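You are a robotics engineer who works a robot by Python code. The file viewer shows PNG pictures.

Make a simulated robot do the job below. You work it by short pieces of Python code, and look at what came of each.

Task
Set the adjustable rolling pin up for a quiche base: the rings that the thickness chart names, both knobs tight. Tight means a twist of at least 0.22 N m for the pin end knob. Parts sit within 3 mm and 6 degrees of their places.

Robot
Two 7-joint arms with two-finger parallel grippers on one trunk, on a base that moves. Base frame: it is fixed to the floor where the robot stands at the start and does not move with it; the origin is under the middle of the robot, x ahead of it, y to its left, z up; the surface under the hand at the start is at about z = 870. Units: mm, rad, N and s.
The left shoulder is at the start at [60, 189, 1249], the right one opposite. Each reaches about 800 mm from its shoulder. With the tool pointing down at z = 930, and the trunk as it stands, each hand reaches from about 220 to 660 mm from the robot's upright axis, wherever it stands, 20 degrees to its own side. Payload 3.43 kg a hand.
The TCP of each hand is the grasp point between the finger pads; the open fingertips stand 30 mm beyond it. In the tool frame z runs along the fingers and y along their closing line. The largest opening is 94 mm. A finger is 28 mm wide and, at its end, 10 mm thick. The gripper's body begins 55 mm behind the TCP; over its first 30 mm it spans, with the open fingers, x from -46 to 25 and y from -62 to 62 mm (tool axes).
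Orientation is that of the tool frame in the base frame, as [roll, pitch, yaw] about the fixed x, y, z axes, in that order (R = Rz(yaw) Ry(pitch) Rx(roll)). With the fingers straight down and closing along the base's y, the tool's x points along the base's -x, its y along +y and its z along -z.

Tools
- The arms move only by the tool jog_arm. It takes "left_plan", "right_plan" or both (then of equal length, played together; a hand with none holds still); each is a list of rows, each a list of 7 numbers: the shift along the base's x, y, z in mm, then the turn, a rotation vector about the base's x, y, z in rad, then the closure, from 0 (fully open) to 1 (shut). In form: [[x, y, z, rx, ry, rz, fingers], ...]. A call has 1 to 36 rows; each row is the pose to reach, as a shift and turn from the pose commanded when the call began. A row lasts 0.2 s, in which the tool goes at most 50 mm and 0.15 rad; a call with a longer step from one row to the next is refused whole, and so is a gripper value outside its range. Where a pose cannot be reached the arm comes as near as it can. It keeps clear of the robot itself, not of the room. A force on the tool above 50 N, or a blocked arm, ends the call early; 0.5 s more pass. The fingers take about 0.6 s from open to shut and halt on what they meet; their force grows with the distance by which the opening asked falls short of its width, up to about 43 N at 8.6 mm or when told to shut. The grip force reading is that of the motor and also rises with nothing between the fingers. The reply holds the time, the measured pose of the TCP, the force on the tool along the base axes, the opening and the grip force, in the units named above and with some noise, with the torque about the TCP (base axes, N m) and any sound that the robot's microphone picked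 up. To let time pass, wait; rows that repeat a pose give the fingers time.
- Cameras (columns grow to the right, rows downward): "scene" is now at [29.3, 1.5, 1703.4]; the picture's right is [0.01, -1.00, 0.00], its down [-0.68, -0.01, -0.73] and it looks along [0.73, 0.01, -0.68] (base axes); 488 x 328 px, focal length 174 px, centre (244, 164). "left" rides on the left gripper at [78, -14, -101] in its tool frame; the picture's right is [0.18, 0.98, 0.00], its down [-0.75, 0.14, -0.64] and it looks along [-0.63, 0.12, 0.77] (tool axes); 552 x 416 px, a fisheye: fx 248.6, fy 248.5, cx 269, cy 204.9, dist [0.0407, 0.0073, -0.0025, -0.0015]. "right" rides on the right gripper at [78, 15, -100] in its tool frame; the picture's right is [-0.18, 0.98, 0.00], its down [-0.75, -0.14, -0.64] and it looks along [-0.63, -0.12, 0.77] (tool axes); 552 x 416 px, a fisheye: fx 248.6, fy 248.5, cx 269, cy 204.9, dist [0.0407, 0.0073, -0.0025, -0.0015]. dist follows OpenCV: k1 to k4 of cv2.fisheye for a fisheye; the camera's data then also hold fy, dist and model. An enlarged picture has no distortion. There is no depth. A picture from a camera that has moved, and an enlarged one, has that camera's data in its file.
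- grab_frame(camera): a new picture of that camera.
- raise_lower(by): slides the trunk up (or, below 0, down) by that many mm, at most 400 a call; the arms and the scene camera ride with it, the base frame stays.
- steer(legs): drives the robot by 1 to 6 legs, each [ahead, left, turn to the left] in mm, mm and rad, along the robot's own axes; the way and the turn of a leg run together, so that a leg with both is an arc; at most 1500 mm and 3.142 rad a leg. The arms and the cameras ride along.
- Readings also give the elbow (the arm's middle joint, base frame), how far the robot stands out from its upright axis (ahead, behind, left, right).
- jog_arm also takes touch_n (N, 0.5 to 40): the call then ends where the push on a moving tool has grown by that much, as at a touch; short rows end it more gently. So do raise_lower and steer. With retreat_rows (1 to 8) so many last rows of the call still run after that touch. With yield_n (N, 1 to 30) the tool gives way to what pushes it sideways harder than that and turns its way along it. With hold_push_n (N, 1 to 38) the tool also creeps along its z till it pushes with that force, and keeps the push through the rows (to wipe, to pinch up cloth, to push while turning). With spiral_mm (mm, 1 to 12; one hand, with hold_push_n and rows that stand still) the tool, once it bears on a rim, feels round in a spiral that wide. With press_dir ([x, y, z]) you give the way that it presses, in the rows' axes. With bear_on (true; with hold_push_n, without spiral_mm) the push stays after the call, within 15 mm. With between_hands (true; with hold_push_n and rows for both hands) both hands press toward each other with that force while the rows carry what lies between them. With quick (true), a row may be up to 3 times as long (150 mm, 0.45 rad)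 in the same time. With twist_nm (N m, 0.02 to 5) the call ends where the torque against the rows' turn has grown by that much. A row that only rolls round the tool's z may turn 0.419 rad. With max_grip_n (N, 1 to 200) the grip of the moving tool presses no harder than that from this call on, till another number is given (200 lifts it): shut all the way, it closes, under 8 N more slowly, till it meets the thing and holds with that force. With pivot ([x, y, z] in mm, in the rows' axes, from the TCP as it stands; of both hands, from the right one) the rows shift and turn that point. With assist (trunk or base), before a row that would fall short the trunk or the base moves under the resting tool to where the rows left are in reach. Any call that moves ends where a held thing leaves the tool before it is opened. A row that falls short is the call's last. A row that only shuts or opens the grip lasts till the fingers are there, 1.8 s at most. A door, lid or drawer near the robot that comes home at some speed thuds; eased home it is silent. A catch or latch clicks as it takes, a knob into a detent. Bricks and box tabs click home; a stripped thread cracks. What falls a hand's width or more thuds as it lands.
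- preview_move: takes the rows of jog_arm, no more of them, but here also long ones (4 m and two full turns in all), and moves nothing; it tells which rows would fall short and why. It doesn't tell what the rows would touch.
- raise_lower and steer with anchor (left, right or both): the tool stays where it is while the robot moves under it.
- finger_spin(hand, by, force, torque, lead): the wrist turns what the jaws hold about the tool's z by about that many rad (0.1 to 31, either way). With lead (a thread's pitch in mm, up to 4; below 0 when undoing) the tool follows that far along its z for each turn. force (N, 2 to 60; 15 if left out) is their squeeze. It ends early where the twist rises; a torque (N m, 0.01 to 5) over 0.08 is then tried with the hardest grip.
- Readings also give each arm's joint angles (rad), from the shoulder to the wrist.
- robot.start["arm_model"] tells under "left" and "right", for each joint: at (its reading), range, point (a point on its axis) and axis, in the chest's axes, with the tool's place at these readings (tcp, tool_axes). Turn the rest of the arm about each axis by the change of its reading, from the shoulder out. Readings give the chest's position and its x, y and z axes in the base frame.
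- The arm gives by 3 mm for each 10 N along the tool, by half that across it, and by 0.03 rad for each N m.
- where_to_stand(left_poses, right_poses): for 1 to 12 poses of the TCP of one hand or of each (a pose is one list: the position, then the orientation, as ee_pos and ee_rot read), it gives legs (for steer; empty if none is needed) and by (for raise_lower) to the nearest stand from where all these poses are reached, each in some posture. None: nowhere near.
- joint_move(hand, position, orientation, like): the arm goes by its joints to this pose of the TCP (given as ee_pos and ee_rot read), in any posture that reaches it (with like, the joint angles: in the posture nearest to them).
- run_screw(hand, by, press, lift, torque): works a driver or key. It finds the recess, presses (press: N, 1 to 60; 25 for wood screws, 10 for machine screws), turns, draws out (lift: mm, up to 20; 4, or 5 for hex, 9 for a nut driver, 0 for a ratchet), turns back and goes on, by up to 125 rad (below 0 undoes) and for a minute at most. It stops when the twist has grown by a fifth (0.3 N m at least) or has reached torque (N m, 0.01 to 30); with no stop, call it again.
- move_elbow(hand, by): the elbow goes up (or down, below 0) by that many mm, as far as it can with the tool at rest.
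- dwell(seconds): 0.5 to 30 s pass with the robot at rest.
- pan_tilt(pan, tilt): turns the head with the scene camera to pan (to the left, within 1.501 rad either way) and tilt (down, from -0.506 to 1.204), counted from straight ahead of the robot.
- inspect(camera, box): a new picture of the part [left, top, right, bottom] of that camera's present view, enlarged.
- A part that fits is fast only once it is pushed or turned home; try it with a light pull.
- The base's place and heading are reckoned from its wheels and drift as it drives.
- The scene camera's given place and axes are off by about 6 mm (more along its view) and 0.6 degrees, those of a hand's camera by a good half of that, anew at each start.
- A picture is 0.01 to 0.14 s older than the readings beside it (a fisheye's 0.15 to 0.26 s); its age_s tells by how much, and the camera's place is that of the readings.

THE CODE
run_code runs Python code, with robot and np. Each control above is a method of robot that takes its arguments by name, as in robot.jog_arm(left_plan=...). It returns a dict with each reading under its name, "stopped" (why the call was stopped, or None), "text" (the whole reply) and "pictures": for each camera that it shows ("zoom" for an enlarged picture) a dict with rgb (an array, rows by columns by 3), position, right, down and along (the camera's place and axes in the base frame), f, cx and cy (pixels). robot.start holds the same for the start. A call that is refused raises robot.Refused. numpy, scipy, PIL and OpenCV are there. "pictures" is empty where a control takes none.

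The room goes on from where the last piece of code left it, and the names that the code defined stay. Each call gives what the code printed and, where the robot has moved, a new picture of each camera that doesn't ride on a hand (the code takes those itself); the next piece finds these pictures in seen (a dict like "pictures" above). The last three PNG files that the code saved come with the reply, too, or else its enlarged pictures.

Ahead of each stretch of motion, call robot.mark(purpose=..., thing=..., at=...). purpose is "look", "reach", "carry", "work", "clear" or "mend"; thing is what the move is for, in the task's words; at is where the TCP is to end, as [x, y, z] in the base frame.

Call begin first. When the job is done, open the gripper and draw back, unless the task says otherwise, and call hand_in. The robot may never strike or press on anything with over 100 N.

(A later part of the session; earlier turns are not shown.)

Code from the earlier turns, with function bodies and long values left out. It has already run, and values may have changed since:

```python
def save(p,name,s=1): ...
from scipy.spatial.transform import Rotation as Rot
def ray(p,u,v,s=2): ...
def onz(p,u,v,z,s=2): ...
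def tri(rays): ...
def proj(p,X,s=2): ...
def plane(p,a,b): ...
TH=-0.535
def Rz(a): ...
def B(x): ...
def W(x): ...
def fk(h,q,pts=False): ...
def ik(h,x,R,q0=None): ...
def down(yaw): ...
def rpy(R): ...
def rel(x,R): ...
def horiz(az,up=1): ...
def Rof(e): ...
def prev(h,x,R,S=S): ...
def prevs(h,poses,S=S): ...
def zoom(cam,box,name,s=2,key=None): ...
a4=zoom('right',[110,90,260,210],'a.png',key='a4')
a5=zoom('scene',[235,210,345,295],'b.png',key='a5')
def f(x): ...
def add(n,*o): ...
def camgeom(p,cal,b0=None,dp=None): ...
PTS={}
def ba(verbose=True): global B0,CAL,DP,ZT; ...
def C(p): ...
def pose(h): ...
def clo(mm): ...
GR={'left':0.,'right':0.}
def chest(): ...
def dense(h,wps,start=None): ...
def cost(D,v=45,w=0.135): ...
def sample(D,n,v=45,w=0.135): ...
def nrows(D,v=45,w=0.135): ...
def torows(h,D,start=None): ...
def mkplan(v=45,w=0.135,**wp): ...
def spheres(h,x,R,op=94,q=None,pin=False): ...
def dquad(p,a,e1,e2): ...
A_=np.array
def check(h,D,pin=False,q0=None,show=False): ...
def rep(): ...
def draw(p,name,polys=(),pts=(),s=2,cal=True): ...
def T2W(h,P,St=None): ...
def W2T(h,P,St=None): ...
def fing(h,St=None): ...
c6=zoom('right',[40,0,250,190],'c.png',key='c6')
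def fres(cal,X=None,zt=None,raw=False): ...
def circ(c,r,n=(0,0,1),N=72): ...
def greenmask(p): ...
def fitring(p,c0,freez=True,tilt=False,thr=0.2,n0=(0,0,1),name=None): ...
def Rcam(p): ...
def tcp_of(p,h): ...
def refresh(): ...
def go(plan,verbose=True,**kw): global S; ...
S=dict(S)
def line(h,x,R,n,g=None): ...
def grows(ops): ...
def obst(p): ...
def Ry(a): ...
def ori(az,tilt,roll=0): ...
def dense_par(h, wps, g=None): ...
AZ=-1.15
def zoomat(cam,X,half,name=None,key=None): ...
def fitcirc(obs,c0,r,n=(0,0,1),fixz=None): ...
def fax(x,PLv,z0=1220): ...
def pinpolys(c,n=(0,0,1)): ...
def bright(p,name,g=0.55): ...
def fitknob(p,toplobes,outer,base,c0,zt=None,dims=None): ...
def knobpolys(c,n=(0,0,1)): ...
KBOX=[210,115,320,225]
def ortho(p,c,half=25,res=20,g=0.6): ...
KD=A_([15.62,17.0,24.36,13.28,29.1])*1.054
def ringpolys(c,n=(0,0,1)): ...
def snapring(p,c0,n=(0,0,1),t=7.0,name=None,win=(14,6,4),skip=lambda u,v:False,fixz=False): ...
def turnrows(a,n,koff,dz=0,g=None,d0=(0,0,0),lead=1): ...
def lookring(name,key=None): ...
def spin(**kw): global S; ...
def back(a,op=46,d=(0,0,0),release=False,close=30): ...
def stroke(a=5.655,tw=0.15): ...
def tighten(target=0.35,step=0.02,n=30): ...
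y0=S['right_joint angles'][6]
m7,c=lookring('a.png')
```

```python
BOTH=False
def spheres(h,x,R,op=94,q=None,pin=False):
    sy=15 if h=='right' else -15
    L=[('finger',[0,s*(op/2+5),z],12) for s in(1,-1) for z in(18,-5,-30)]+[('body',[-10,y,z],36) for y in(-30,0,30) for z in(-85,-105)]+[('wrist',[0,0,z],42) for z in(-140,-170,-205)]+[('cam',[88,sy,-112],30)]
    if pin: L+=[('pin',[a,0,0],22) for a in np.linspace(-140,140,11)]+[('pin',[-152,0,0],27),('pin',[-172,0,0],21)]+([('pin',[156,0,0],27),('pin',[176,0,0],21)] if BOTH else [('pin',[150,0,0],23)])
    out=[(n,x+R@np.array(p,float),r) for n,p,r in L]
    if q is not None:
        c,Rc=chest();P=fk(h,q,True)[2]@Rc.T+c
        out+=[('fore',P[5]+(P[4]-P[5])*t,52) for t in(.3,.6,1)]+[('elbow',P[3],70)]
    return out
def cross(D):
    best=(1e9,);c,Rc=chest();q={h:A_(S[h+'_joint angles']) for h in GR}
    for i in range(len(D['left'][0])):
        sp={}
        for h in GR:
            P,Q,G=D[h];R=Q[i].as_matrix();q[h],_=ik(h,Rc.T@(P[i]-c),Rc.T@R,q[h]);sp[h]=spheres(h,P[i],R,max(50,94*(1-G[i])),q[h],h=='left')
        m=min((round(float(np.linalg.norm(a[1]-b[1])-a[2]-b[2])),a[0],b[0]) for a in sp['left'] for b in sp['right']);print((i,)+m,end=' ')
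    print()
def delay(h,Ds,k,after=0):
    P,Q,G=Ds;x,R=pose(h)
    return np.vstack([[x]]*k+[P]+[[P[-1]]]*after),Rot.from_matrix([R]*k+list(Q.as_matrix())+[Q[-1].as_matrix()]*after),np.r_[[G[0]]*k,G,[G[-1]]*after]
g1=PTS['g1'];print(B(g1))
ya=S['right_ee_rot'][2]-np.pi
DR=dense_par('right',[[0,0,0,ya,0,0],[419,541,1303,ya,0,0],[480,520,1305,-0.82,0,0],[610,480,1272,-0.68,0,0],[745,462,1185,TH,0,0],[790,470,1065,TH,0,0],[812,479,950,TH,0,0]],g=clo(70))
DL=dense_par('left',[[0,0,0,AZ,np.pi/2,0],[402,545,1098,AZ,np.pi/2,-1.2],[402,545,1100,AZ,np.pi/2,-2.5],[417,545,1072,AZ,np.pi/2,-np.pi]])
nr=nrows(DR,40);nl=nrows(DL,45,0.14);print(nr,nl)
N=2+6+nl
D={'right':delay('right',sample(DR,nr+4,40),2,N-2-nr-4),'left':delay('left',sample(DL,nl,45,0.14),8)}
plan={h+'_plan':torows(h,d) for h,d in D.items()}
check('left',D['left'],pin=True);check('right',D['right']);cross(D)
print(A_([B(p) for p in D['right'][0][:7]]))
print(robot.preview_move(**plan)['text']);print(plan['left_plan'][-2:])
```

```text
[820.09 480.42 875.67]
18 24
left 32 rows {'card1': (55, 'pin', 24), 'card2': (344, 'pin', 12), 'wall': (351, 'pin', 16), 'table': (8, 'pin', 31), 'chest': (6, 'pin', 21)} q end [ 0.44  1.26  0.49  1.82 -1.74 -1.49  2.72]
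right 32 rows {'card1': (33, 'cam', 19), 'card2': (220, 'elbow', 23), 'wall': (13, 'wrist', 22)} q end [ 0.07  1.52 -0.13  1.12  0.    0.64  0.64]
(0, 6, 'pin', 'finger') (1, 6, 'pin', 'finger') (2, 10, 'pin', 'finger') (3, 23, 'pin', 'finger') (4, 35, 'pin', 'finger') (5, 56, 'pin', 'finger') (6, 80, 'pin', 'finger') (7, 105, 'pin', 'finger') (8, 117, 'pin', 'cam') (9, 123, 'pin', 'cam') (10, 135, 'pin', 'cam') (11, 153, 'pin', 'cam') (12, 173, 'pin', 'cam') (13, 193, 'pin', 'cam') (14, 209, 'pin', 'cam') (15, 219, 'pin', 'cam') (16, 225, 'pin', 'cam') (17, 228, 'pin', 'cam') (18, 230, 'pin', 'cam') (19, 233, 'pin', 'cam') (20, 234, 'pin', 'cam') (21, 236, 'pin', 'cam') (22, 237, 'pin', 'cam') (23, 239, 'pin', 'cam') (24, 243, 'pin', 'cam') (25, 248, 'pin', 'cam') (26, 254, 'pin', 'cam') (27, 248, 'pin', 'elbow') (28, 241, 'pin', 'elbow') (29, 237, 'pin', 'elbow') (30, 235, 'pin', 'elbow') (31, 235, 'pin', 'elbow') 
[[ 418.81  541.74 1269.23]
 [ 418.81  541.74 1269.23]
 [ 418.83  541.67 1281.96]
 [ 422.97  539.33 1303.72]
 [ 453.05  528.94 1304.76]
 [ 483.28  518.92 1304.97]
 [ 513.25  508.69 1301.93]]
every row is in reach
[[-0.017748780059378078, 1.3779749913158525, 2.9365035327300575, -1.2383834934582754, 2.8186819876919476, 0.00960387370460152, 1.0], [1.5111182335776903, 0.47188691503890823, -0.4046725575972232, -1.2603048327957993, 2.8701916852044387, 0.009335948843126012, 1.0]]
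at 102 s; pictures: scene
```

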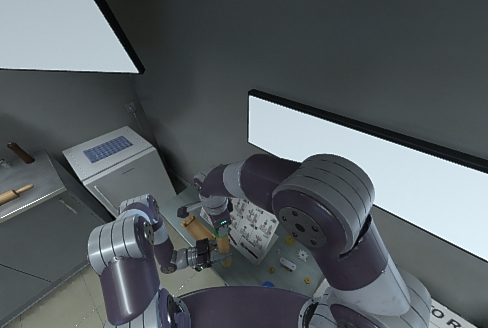

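```python
DL=dense_par('left',[[0,0,0,AZ,np.pi/2,0],[408,552,1094,AZ,np.pi/2,-1.1],[411,562,1094,AZ,np.pi/2,-2.1],[417,545,1073,AZ,np.pi/2,-np.pi]])
nl=nrows(DL,45,0.14);N=8+nl
D={'right':delay('right',sample(DR,N-2,40),2),'left':delay('left',sample(DL,nl,45,0.14),8)}
plan={h+'_plan':torows(h,d) for h,d in D.items()}
check('left',D['left'],pin=True);check('right',D['right']);cross(D)
t=robot.preview_move(**plan)['text'];assert t.startswith('every'),t
robot.mark(purpose='reach',thing='second 4 mm ring, turning the rolling pin over',at=[float(g1[0]),float(g1[1]),901.])
go(plan)
n1=zoom('right',[165,50,365,230],None,key='n1')
g,nE,e=snapring(n1,fitring(n1,g1)[0],name='a.png');print(B(g),W2T('right',g),nE,e)
top2=T2W('left',[152,0,0])[0]
n2=zoomat('scene',top2-[0,0,100],45,key='n2');draw(n2,'b.png',pinpolys(top2))
n3=zoom('left',[130,0,420,260],'c.png',key='n3')
```

```text
left 32 rows {'card1': (42, 'pin', 25), 'card2': (345, 'pin', 13), 'wall': (345, 'pin', 16), 'table': (9, 'pin', 31), 'chest': (23, 'pin', 21)} q end [ 0.44  1.26  0.5   1.82 -1.74 -1.49  2.72]
right 32 rows {'card1': (33, 'cam', 26), 'card2': (220, 'elbow', 31), 'wall': (12, 'wrist', 30)} q end [ 0.07  1.52 -0.13  1.12  0.    0.64  0.64]
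(0, 6, 'pin', 'finger') (1, 6, 'pin', 'finger') (2, 8, 'pin', 'finger') (3, 18, 'pin', 'finger') (4, 26, 'pin', 'finger') (5, 36, 'pin', 'finger') (6, 51, 'pin', 'finger') (7, 68, 'pin', 'finger') (8, 81, 'pin', 'finger') (9, 93, 'pin', 'finger') (10, 108, 'pin', 'finger') (11, 126, 'pin', 'finger') (12, 145, 'pin', 'finger') (13, 165, 'pin', 'finger') (14, 185, 'pin', 'finger') (15, 204, 'pin', 'finger') (16, 223, 'pin', 'finger') (17, 241, 'pin', 'finger') (18, 256, 'finger', 'cam') (19, 257, 'finger', 'cam') (20, 255, 'finger', 'cam') (21, 252, 'finger', 'cam') (22, 248, 'finger', 'cam') (23, 245, 'finger', 'cam') (24, 242, 'finger', 'cam') (25, 241, 'finger', 'cam') (26, 240, 'finger', 'cam') (27, 240, 'finger', 'cam') (28, 240, 'finger', 'cam') (29, 240, 'finger', 'cam') (30, 239, 'pin', 'elbow') (31, 234, 'pin', 'elbow') 
stopped: None t 109.9 chest [348.7, 123.1, 1344.5]
  left [ 636.91  255.48 1073.96] B [ 417.66  544.5  1073.96] [3.0558, -1.5664, -1.0683] F [-0.2 -0.5 -4.7] T [-0.02  0.05 -0.02] op 48.4 41.9 q [ 0.44  1.24  0.5   1.84 -1.74 -1.49  2.7 ]
  right [941.36  -1.44 950.39] B [810.56 478.7  950.39] [-3.1406, -0.0041, 2.5885] F [ 1.  -0.4 -0.3] T [ 0.   -0.03 -0.01] op 69.5 0.0 q [0.07 1.37 0.15 0.98 0.01 0.65 0.65]
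  * left joints allow a turn about the tool's z of [6.109, -0.349]
  * right joints allow a turn about the tool's z of [2.269, -3.665]
[821.05 481.31 876.07] [-10.75   2.87  74.28] 122 0.04236979149375664
at 110 s; pictures: scene, a.png, b.png, c.png
```

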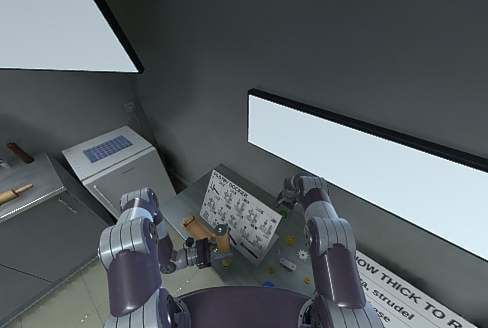

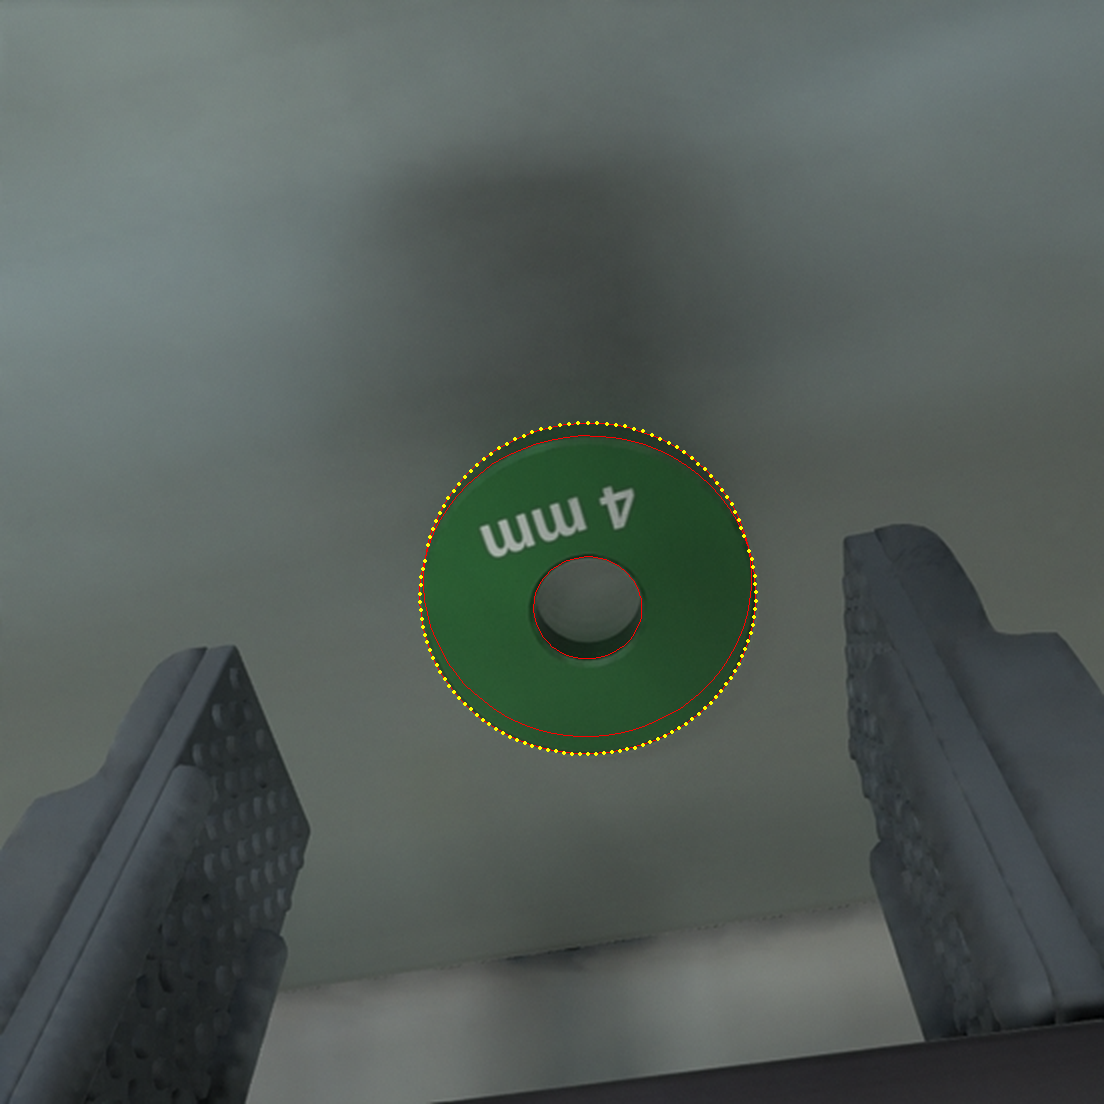

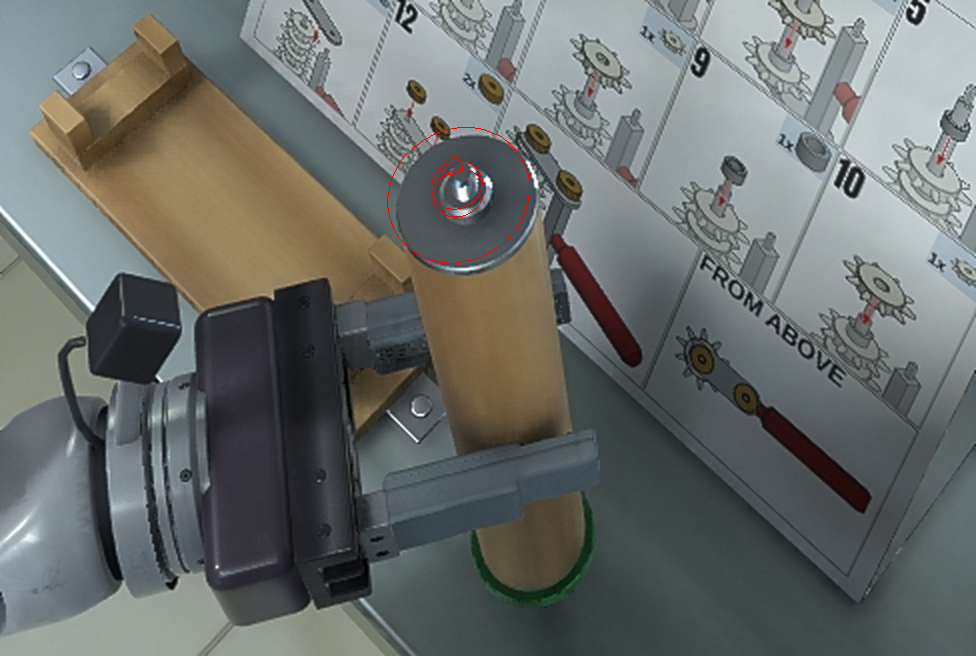

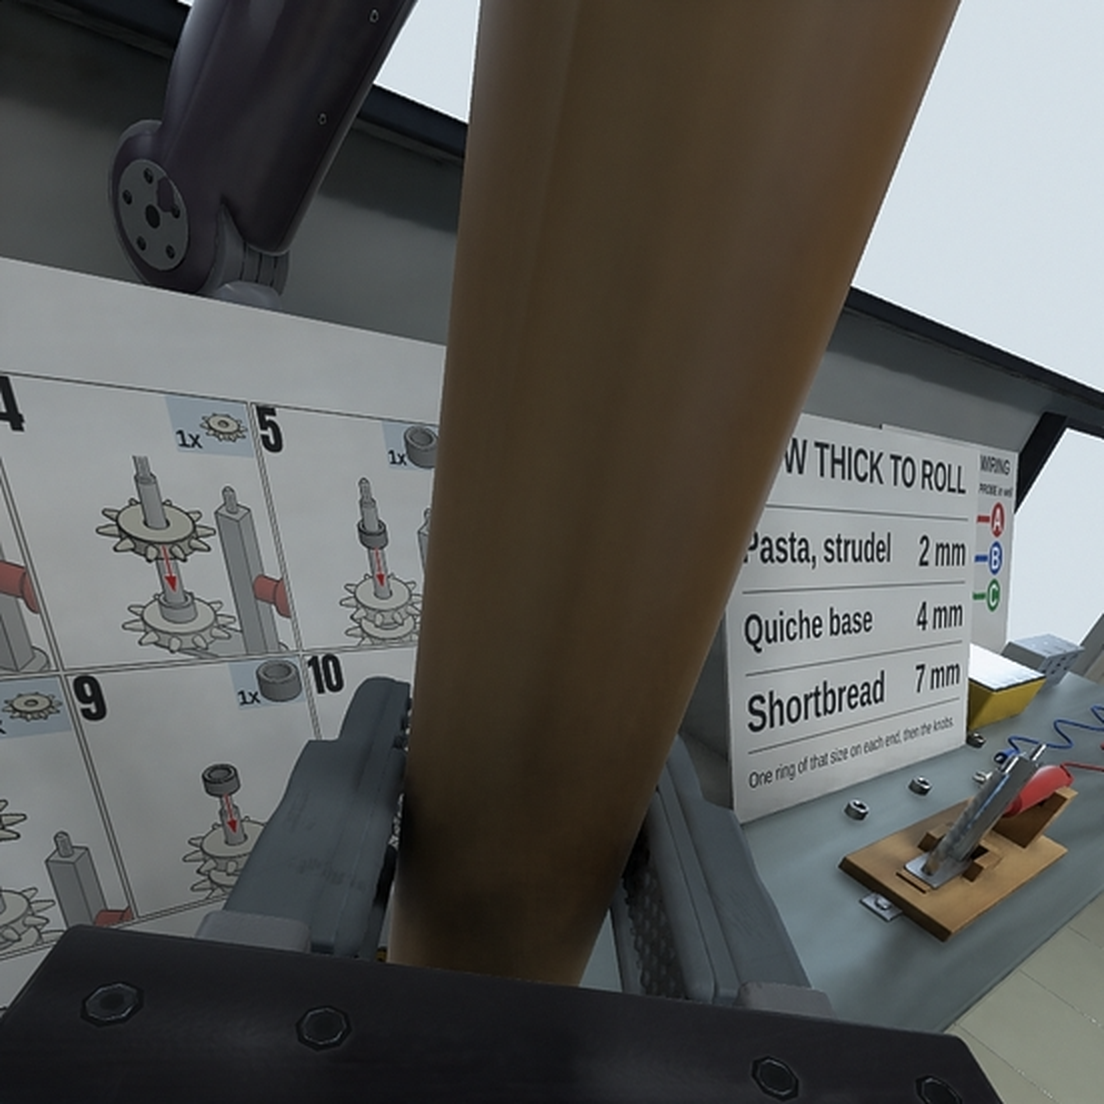

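```python
tg=A_([g[0],g[1],g[2]+25])-down(TH)@[-0.9,0,0]
plan,D=mkplan(v=22,right=[(tg+[0,0,22]-W([1.5,0.5,0]),down(TH)),(tg+[0,0,6],down(TH),clo(66))])
t=robot.preview_move(**plan)['text'];assert t.startswith('every'),t
go(plan,verbose=False)
n4=zoom('right',[165,70,365,250],None)
g,nE,e=snapring(n4,fitring(n4,g1)[0]);gt=W2T('right',g);print(gt,nE,e)
d=pose('right')[1]@[gt[0]+0.9,gt[1],0];assert np.linalg.norm(d)<5
rv=Rot.from_matrix(down(TH)@pose('right')[1].T).as_rotvec()
go(dict(right_plan=[[float(d[0]),float(d[1]),-z]+[float(v) for v in rv*0.7]+[GR['right']] for z in (2,4,5.5,7,8.5,10,11.5)]),touch_n=3)
n4=zoom('right',[165,70,365,250],None)
g,nE,e=snapring(n4,fitring(n4,g1)[0],name='a.png');gt=W2T('right',g);print(gt,nE,e)
```

```text
[-1.01  1.13 30.02] 116 0.04540460989017703
stopped: stopped in row 5 (right hand): the force on the tool changed by as much as was asked; the commanded pose now lies on the row's line, as far along as the tool got t 113.0 chest [348.6, 123.1, 1344.5]
  left [ 636.99  255.51 1074.01] B [ 417.71  544.57 1074.01] [3.0848, -1.5659, -1.0975] F [-0.3  0.6 -3.8] T [0.   0.02 0.02] op 48.1 42.0 q [ 0.44  1.24  0.5   1.84 -1.74 -1.49  2.71]
  right [951.45  -3.44 900.48] B [820.26 482.13 900.48] [3.1402, -0.0, 2.6038] F [ 0.4 -0.8  1.1] T [-0.02  0.03 -0.03] op 65.9 0.0 q [0.07 1.61 0.07 0.74 0.   0.72 0.63]
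  * right joints allow a turn about the tool's z of [2.269, -3.491]
  * stopped in row 5 (right hand) the force on the tool changed by as much as was asked; the commanded pose now lies on the row's line, as far along as the tool got
[-0.32 -1.12 24.83] 115 0.047333479650927046
at 113 s; pictures: scene, a.png
```

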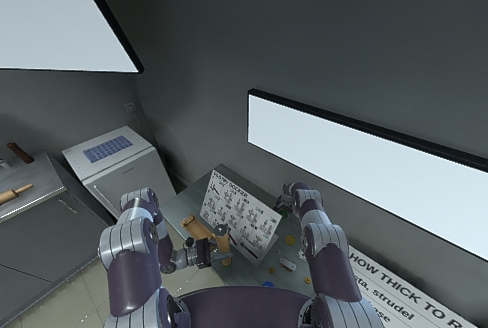

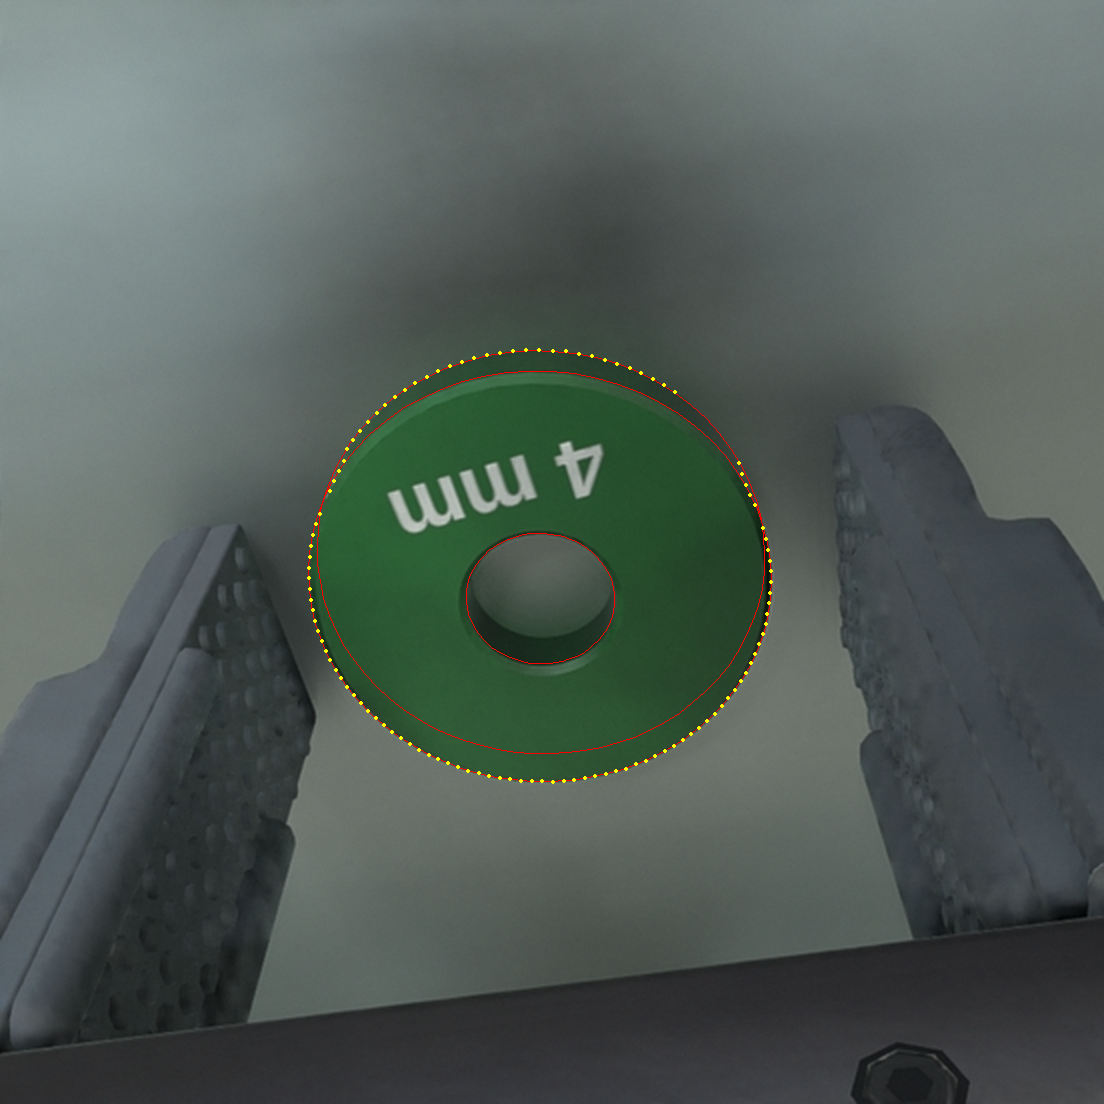

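```python
go(dict(right_plan=[[0,0,0.3,0,0,0,clo(o)] for o in (59,54,50,46,46)]))
n5=zoom('right',[195,70,335,210],None)
g,nE,e=snapring(n5,T2W('right',[-.5,0,25])[0],skip=lambda u,v:u>850);gt=W2T('right',g);print(gt,nE,e)
assert 48<S['right_opening']<53
c,e=fitcirc([(n2,[(395,208),(470,134),(540,195),(468,270),(418,155),(519,248)])],top2,22,fixz=1224);print(c,e)
roff=A_([gt[0],gt[1],0]);YA=0.3
tb=B(A_([c[0],c[1]+1,1295])-down(YA)@roff)
DR=dense_par('right',[[0,0,0,TH,0,0],[815,481,935,TH,0,0],[788,470,1065,TH,0,0],[745,462,1190,TH,0,0],[600,485,1282,-0.15,0,0],[tb[0],tb[1],1295,YA,0,0]])
plan,D=mkplan(v=38,right=DR);check('right',D['right'])
t=robot.preview_move(**plan)['text'];assert t.startswith('every'),t
robot.mark(purpose='carry',thing='second 4 mm ring',at=[float(c[0]),float(c[1]),1256.])
go(plan)
top2=c
o1=zoom('right',[195,70,335,210],None,key='o1');draw(o1,'a.png',pinpolys(top2))
g,nE,e=snapring(o1,T2W('right',[-.5,0,25])[0],skip=lambda u,v:u>850);gt=W2T('right',g);print(gt,nE,e)
```

```text
stopped: None t 114.7 chest [348.7, 123.1, 1344.5]
  left [ 637.09  255.51 1074.01] B [ 417.79  544.62 1074.01] [3.0733, -1.5659, -1.0859] F [ 0.3 -0.7 -4.9] T [ 0.01 -0.01 -0.01] op 48.1 42.6 q [ 0.44  1.24  0.5   1.84 -1.74 -1.49  2.71]
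  right [949.95  -3.31 900.95] B [818.9  481.47 900.95] [3.1394, 0.0036, 2.6047] F [-0.1 -0.5  0.7] T [-0.02  0.02 -0.01] op 50.5 24.0 q [0.07 1.59 0.08 0.76 0.   0.7  0.64]
  * left_mean force [-0.03, 0.01, -4.43]
  * right_mean force [-0.03, 0.04, 0.21]
  * right joints allow a turn about the tool's z of [2.269, -3.491]
[-0.48 -0.06 25.24] 90 0.02893834896976699
[ 636.21  251.89 1224.  ] 0.9497180472445592
right 20 rows {'card1': (31, 'cam', 4), 'card2': (188, 'elbow', 0), 'wall': (16, 'wrist', 2)} q end [-0.83  0.23  0.14  1.84 -0.    0.93  0.7 ]
stopped: None t 119.3 chest [345.8, 123.9, 1343.4]
  left [ 636.97  255.98 1073.94] B [ 417.46  544.97 1073.94] [3.0358, -1.5662, -1.0485] F [ 0.3  1.  -4.7] T [ 0.   -0.03  0.  ] op 48.3 42.7 q [ 0.44  1.24  0.5   1.84 -1.74 -1.49  2.71]
  right [ 637.19  253.27 1294.2 ] B [ 419.03  542.74 1294.2 ] [3.1393, -0.0085, -2.8412] F [ 0.2  0.2 -1. ] T [-0.02 -0.01 -0.02] op 50.5 23.6 q [-0.82  0.21  0.2   1.8   0.01  0.94  0.68]
  * right joints allow a turn about the tool's z of [2.269, -3.665]
[-0.64 -0.14 25.85] 102 0.03430841288444064
at 119 s; pictures: scene, a.png
```

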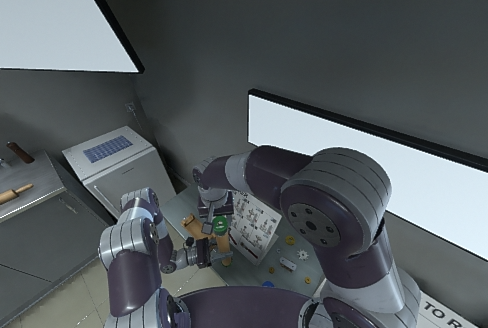

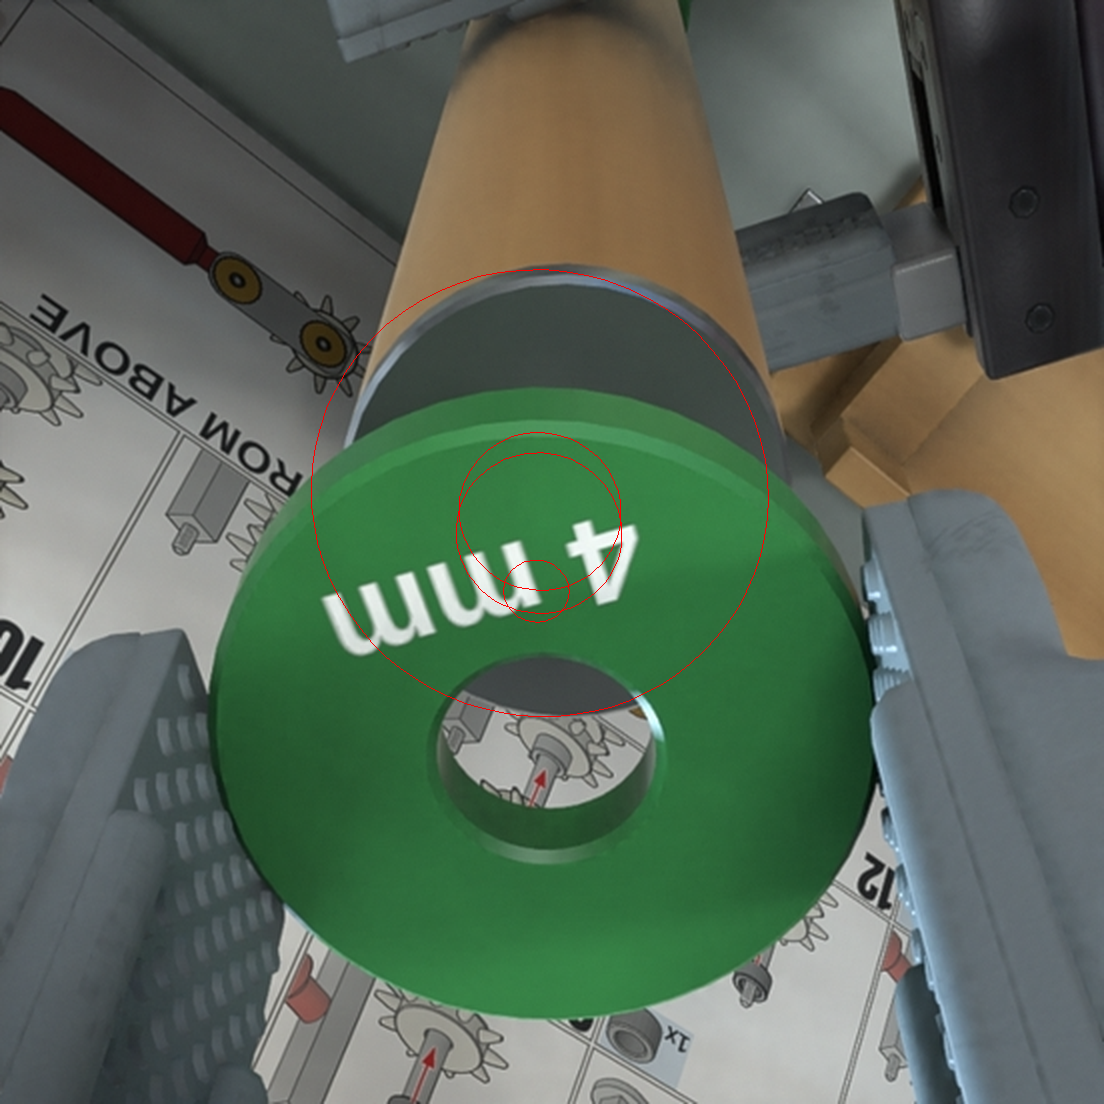

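```python
c,e=fitcirc([(o1,[(344,445),(430,316),(560,274),(690,315),(783,460),(458,692),(565,716),(640,704)])],top2,21.9);print(c,e,W2T('right',c))
roff=A_([gt[0],gt[1],0]);RA=down(YA)
tgt=A_([c[0],c[1],c[2]+42.5])-RA@roff
rows=line('right',tgt+[0,0,15],RA,2)
for i in range(3): rows.append([float(v) for v in A_(rows[-1])+[0,0,-5,0,0,0,0]])
go(dict(right_plan=rows),touch_n=3)
o2=zoom('right',[195,70,335,210],'a.png',key='o2')
```

```text
[ 636.67  254.08 1222.28] 0.17008786022926614 [-0.36  0.76 71.92]
stopped: None t 121.6 chest [345.7, 124.2, 1343.4]
  left [ 636.65  256.36 1074.63] B [ 416.99  545.13 1074.63] [3.0315, -1.5671, -1.0428] F [-0.3  0.2 -4.3] T [-0.01 -0.02  0.01] op 48.0 42.3 q [ 0.44  1.24  0.5   1.84 -1.74 -1.49  2.71]
  right [ 636.86  254.92 1266.44] B [ 417.9   544.   1266.44] [-3.1409, 0.0081, -2.8405] F [ 0.8  0.1 -0.5] T [ 0.   -0.03  0.01] op 50.5 23.6 q [-0.83  0.23  0.24  1.82 -0.01  0.84  0.7 ]
  * right joints allow a turn about the tool's z of [2.269, -3.665]
at 122 s; pictures: scene, a.png
```

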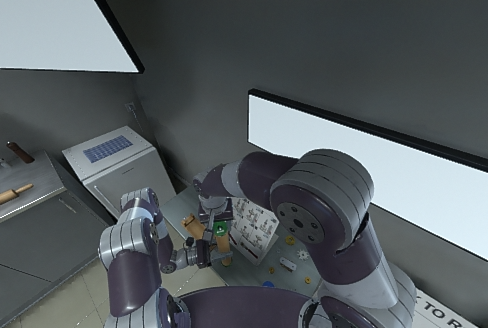

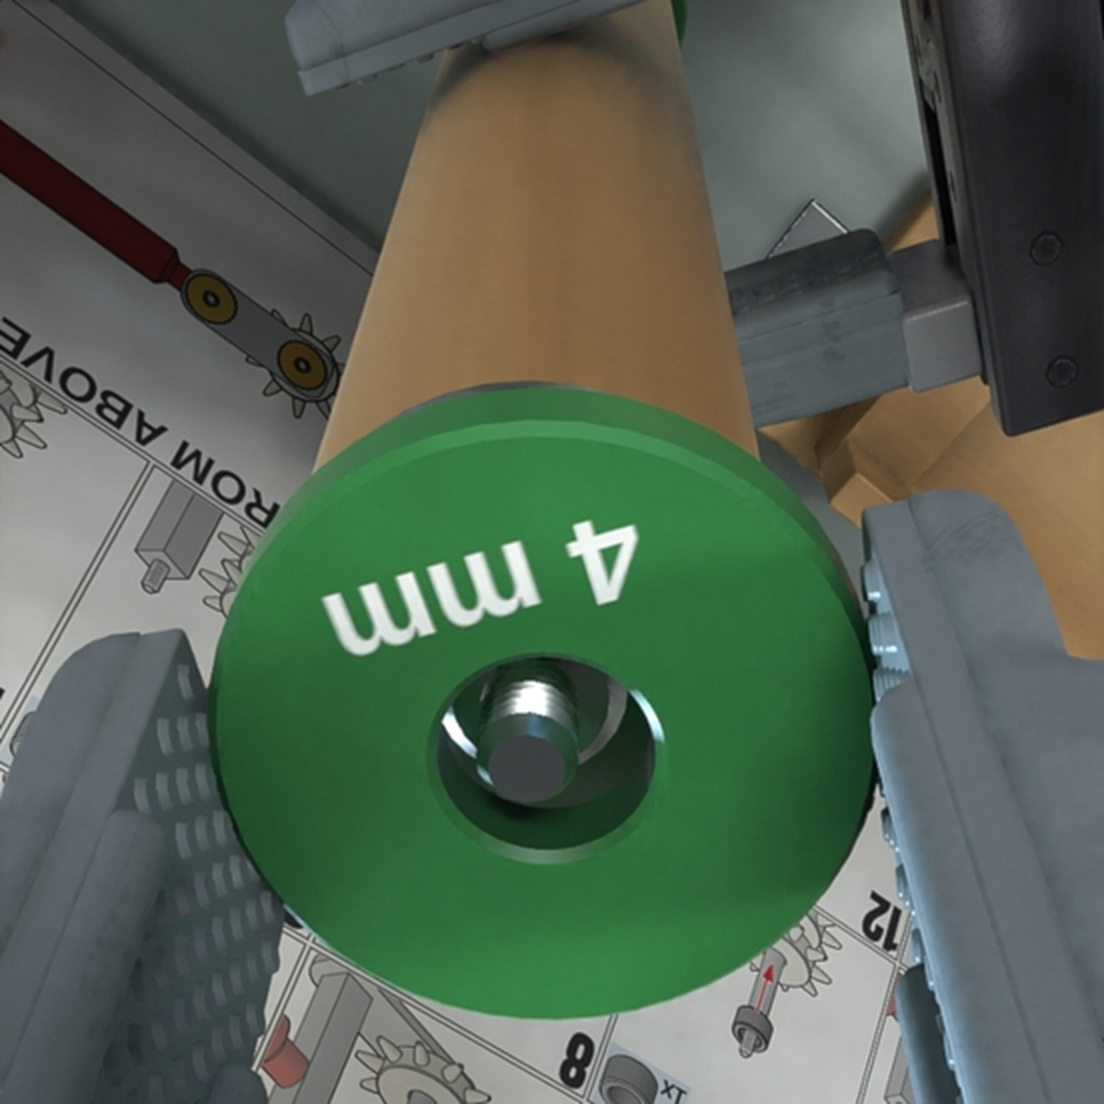

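```python
P=onz(C(o2),527,770,pose('right')[0][2]-25.5);dt=W2T('right',P)-[gt[0],gt[1],25.5];print(dt)
dy=pose('right')[1]@[0.75*dt[0],0.75*dt[1],0]
rows=[[float(dy[0]),float(dy[1]),-z,0,0,0,GR['right']] for z in (1,3,5.5,8,10,11.5,13,14.5,16)]
go(dict(right_plan=rows),touch_n=4)
o3=zoom('right',[195,70,335,210],'a.png',key='o3')
```

```text
[-0.58 -1.62  0.01]
stopped: stopped in row 8 (right hand): the force on the tool changed by as much as was asked; the commanded pose now lies on the row's line, as far along as the tool got t 123.7 chest [345.6, 124.3, 1343.4]
  left [ 636.79  256.31 1074.29] B [ 417.13  545.15 1074.29] [-3.1151, -1.5667, -1.1792] F [ 0.3  0.  -5.4] T [ 0.   -0.01 -0.01] op 48.0 41.9 q [ 0.44  1.24  0.5   1.84 -1.74 -1.49  2.71]
  right [ 638.44  253.1  1255.76] B [ 420.19  543.24 1255.76] [-3.1403, 0.0057, -2.8392] F [0.7 1.2 1.1] T [0.04 0.01 0.01] op 50.5 23.4 q [-0.83  0.24  0.25  1.83 -0.01  0.81  0.7 ]
  * right joints allow a turn about the tool's z of [2.269, -3.665]
  * stopped in row 8 (right hand) the force on the tool changed by as much as was asked; the commanded pose now lies on the row's line, as far along as the tool got
at 124 s; pictures: scene, a.png
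```

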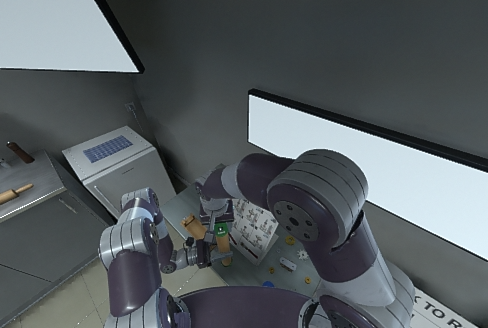

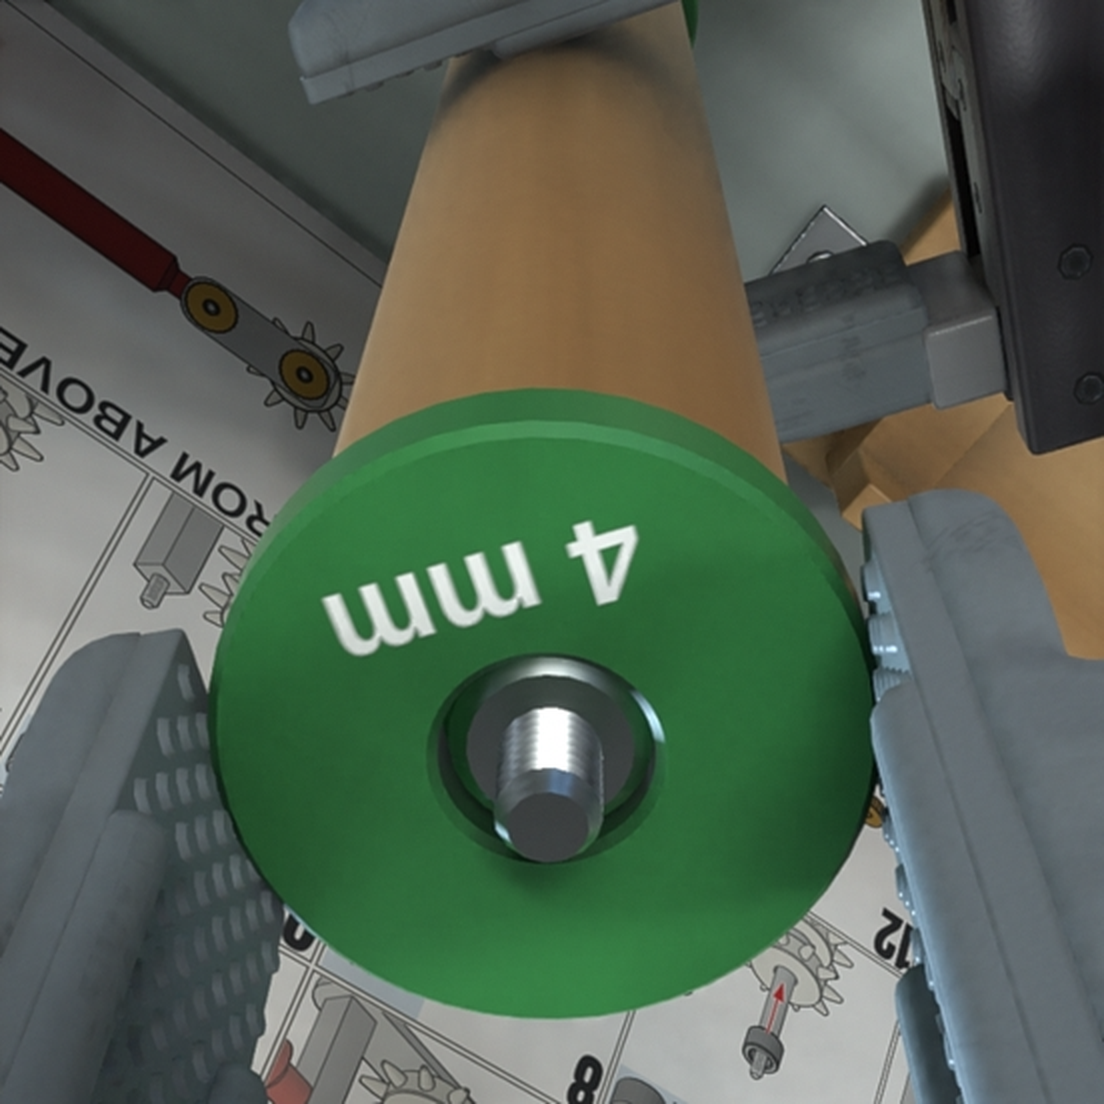

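```python
SEAT2=T2W('right',gt)[0];print(SEAT2);SEAT=SEAT2
k2=np.mean([onz(C(c6),700,1021,899.5),onz(C(a4),194,504,899.5),onz(C(a5),797,268,899.5)],0);k2b=B(k2);print(k2b)
YK=TH-0.2
DR=dense_par('right',[[0,0,0,YA,0,0],[421,542,1289,YA,0,0],[560,415,1278,-0.1,0,0],[720,300,1190,-0.55,0,0],[785,245,1060,YK,0,0],[k2b[0]-6,k2b[1]+7,952,YK,0,0]],g=clo(66))
plan,D=mkplan(v=40,right=DR);check('right',D['right'])
rows=plan['right_plan'];print(A_([B(p) for p in D['right'][0][:4]]))
for r_ in rows[5:]: r_[6]=clo(56)
plan={'right_plan':grows([66,66])+rows}
t=robot.preview_move(**plan)['text'];print(t);assert t.startswith('every')
robot.mark(purpose='reach',thing='second pin end knob',at=[float(k2[0]),float(k2[1]),909.])
go(plan)
p1=zoomat('right',k2-[0,0,12],50,key='p1');draw(bright(p1,None),'a.png',knobpolys(k2-[0,0,30]))
p2=zoomat('scene',SEAT2,41,'b.png',key='p2');print(fitring(p2,SEAT2,False))
```

```text
[ 639.24  253.17 1229.92]
[809.22 208.05 899.5 ]
right 20 rows {'card1': (83, 'finger', 9), 'card2': (42, 'cam', 19), 'wall': (21, 'wrist', 18)} q end [0.61 1.02 0.45 1.39 0.   0.28 0.29]
[[ 420.32  543.04 1271.22]
 [ 430.15  532.71 1288.56]
 [ 458.08  506.05 1286.91]
 [ 486.34  479.76 1284.99]]
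every row is in reach
stopped: None t 129.5 chest [347.5, 121.6, 1343.7]
  left [ 637.96  254.91 1072.84] B [ 418.85  544.54 1072.84] [2.7729, -1.5656, -0.7837] F [ 0.2 -0.1 -4.8] T [-0.01 -0.02 -0.01] op 48.2 42.1 q [ 0.44  1.24  0.5   1.84 -1.74 -1.49  2.71]
  right [ 799.25 -226.13  951.24] B [802.86 212.95 951.24] [3.1383, 0.0012, 2.409] F [0.1 0.  0.2] T [-0.02  0.    0.01] op 55.4 0.0 q [0.61 1.   0.49 1.38 0.01 0.27 0.28]
  * right joints allow a turn about the tool's z of [2.618, -3.316]
(array([ 636.46,  250.74, 1229.92]), array([0., 0., 1.]), 0.4160458174196471)
at 130 s; pictures: scene, a.png, b.png
```

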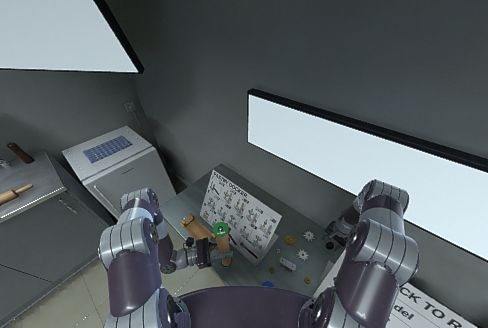

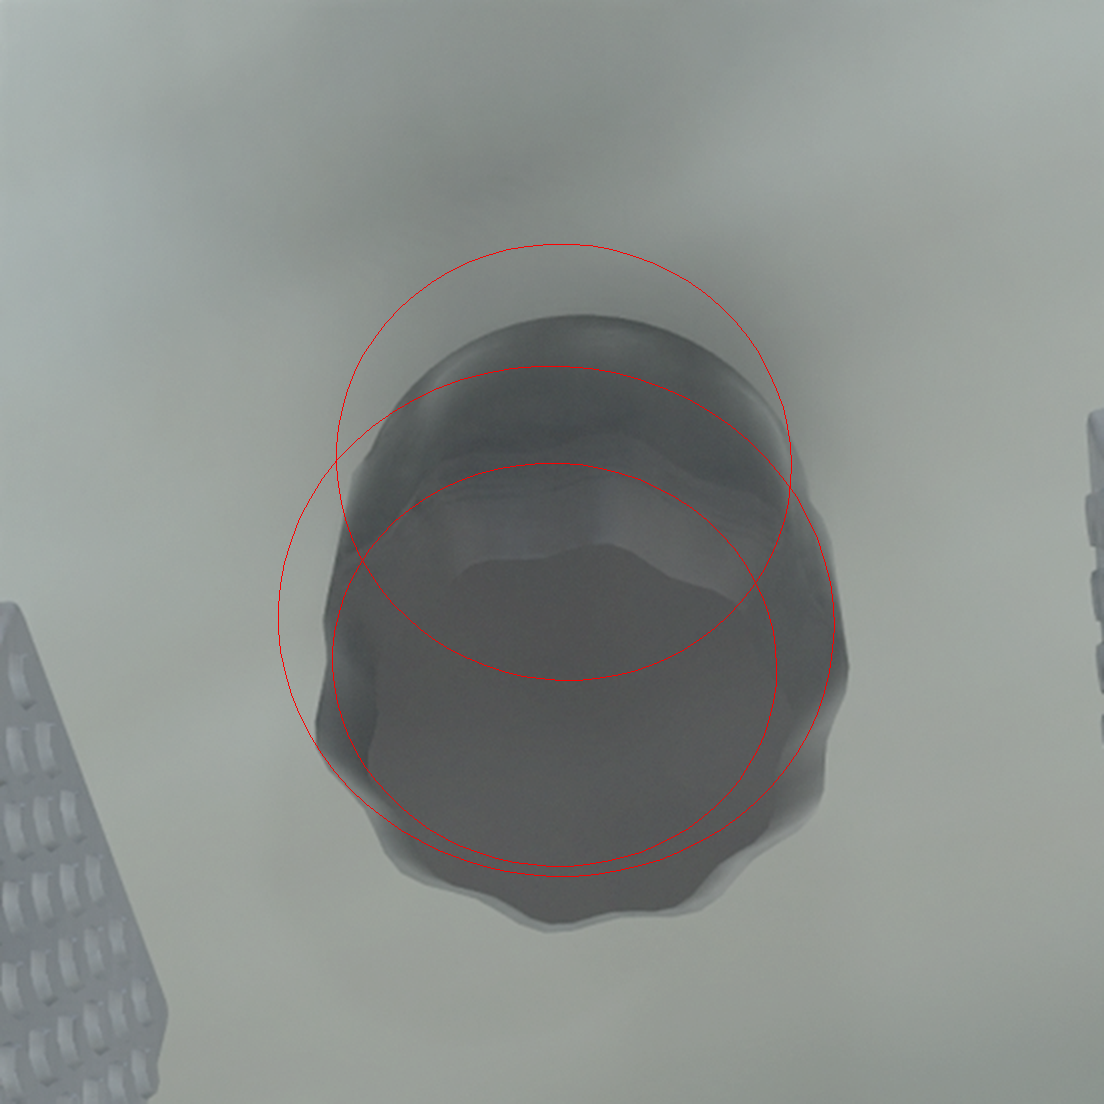

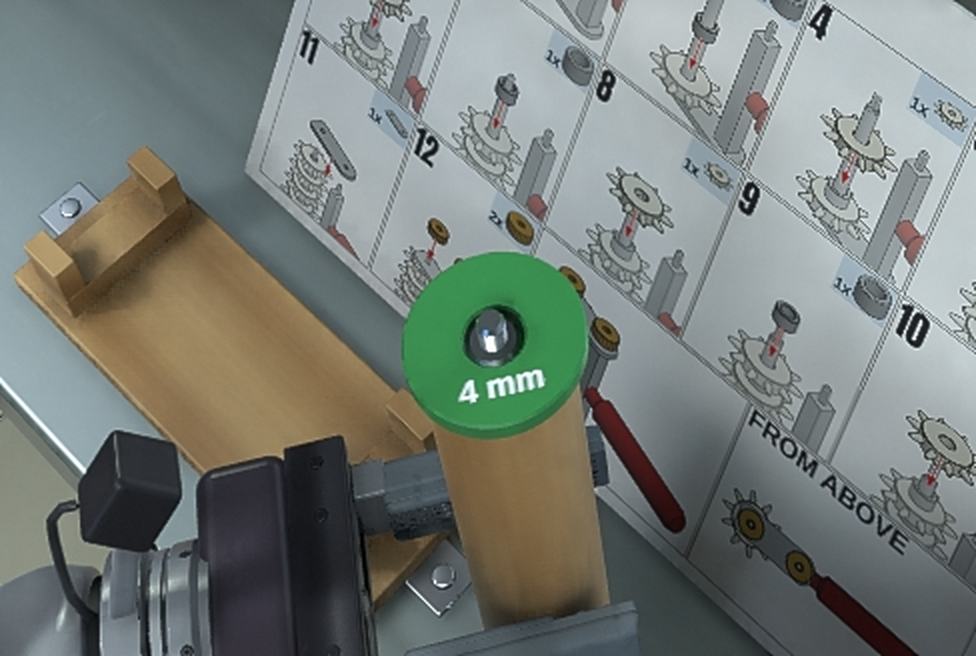

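```python
tl=[(605,543),(735,602),(789,708),(770,822),(680,908),(553,923),(420,867),(367,760),(378,635),(470,565)]
ou=[(849,667),(820,803),(697,911),(553,932),(398,867),(316,732),(324,615)];ba_=[(583,314),(480,337),(400,402),(690,340),(765,400)]
kc,ph,_,e=fitknob(p1,tl,ou,ba_,k2-[0,0,30],dims=KD);print(B(kc),W2T('right',kc),ph,e)
kc2,ph,_,e=fitknob(p1,tl,ou,ba_,k2-[0,0,30],dims=KD,zt=869.3);print(B(kc2),W2T('right',kc2),ph,e)
cands=ph+np.pi/10-np.pi/2+np.arange(-3,3)*np.pi/5;YK2=cands[np.argmin(abs(cands-YK))];print(YK,YK2)
YK2=float(np.clip(YK2,TH-0.35,TH-0.05))
km=(kc+kc2)/2;tg=A_([km[0],km[1],908])-down(YK2)@[-0.9,0,0]
plan,D=mkplan(v=20,right=[(tg+[0,0,24]-W([1,0,0]),down(YK2)),(tg,down(YK2),clo(50))]);check('right',D['right'])
t=robot.preview_move(**plan)['text'];assert t.startswith('every'),t
assert np.linalg.norm((kc-kc2)[:2])<7
go(plan)
p3=zoom('right',KBOX,None,key='p3');draw(bright(p3,None,0.45),'a.png',knobpolys(T2W('right',[-0.9,0,39])[0]))
```

```text
[814.4  207.43 868.97] [-12.3   -3.42  82.28] 0.1902810092099236 2.866449025326679
[814.25 207.5  869.3 ] [-12.14  -3.38  81.95] 0.19011399156253303 2.8954637396220946
-0.7350000000000001 -0.43820453915542545
right 5 rows {'card1': (178, 'cam', 0), 'card2': (20, 'cam', 4), 'wall': (15, 'fore', 4)} q end [ 0.62  1.16  0.46  1.23 -0.    0.28  0.13]
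stopped: None t 131.1 chest [347.6, 121.6, 1343.7]
  left [ 637.95  254.91 1072.84] B [ 418.85  544.54 1072.84] [2.759, -1.5656, -0.7698] F [-0.6  0.  -4.2] T [ 0.    0.01 -0.01] op 48.1 42.2 q [ 0.44  1.24  0.5   1.84 -1.74 -1.49  2.71]
  right [ 807.19 -234.88  907.18] B [814.16 209.48 907.18] [-3.1341, 0.0009, 2.5515] F [0.2 0.2 0.9] T [-0.03  0.04 -0.03] op 51.9 0.1 q [ 0.62  1.16  0.46  1.23 -0.02  0.28  0.16]
  * right joints allow a turn about the tool's z of [2.793, -3.142]
at 131 s; pictures: scene, a.png
```

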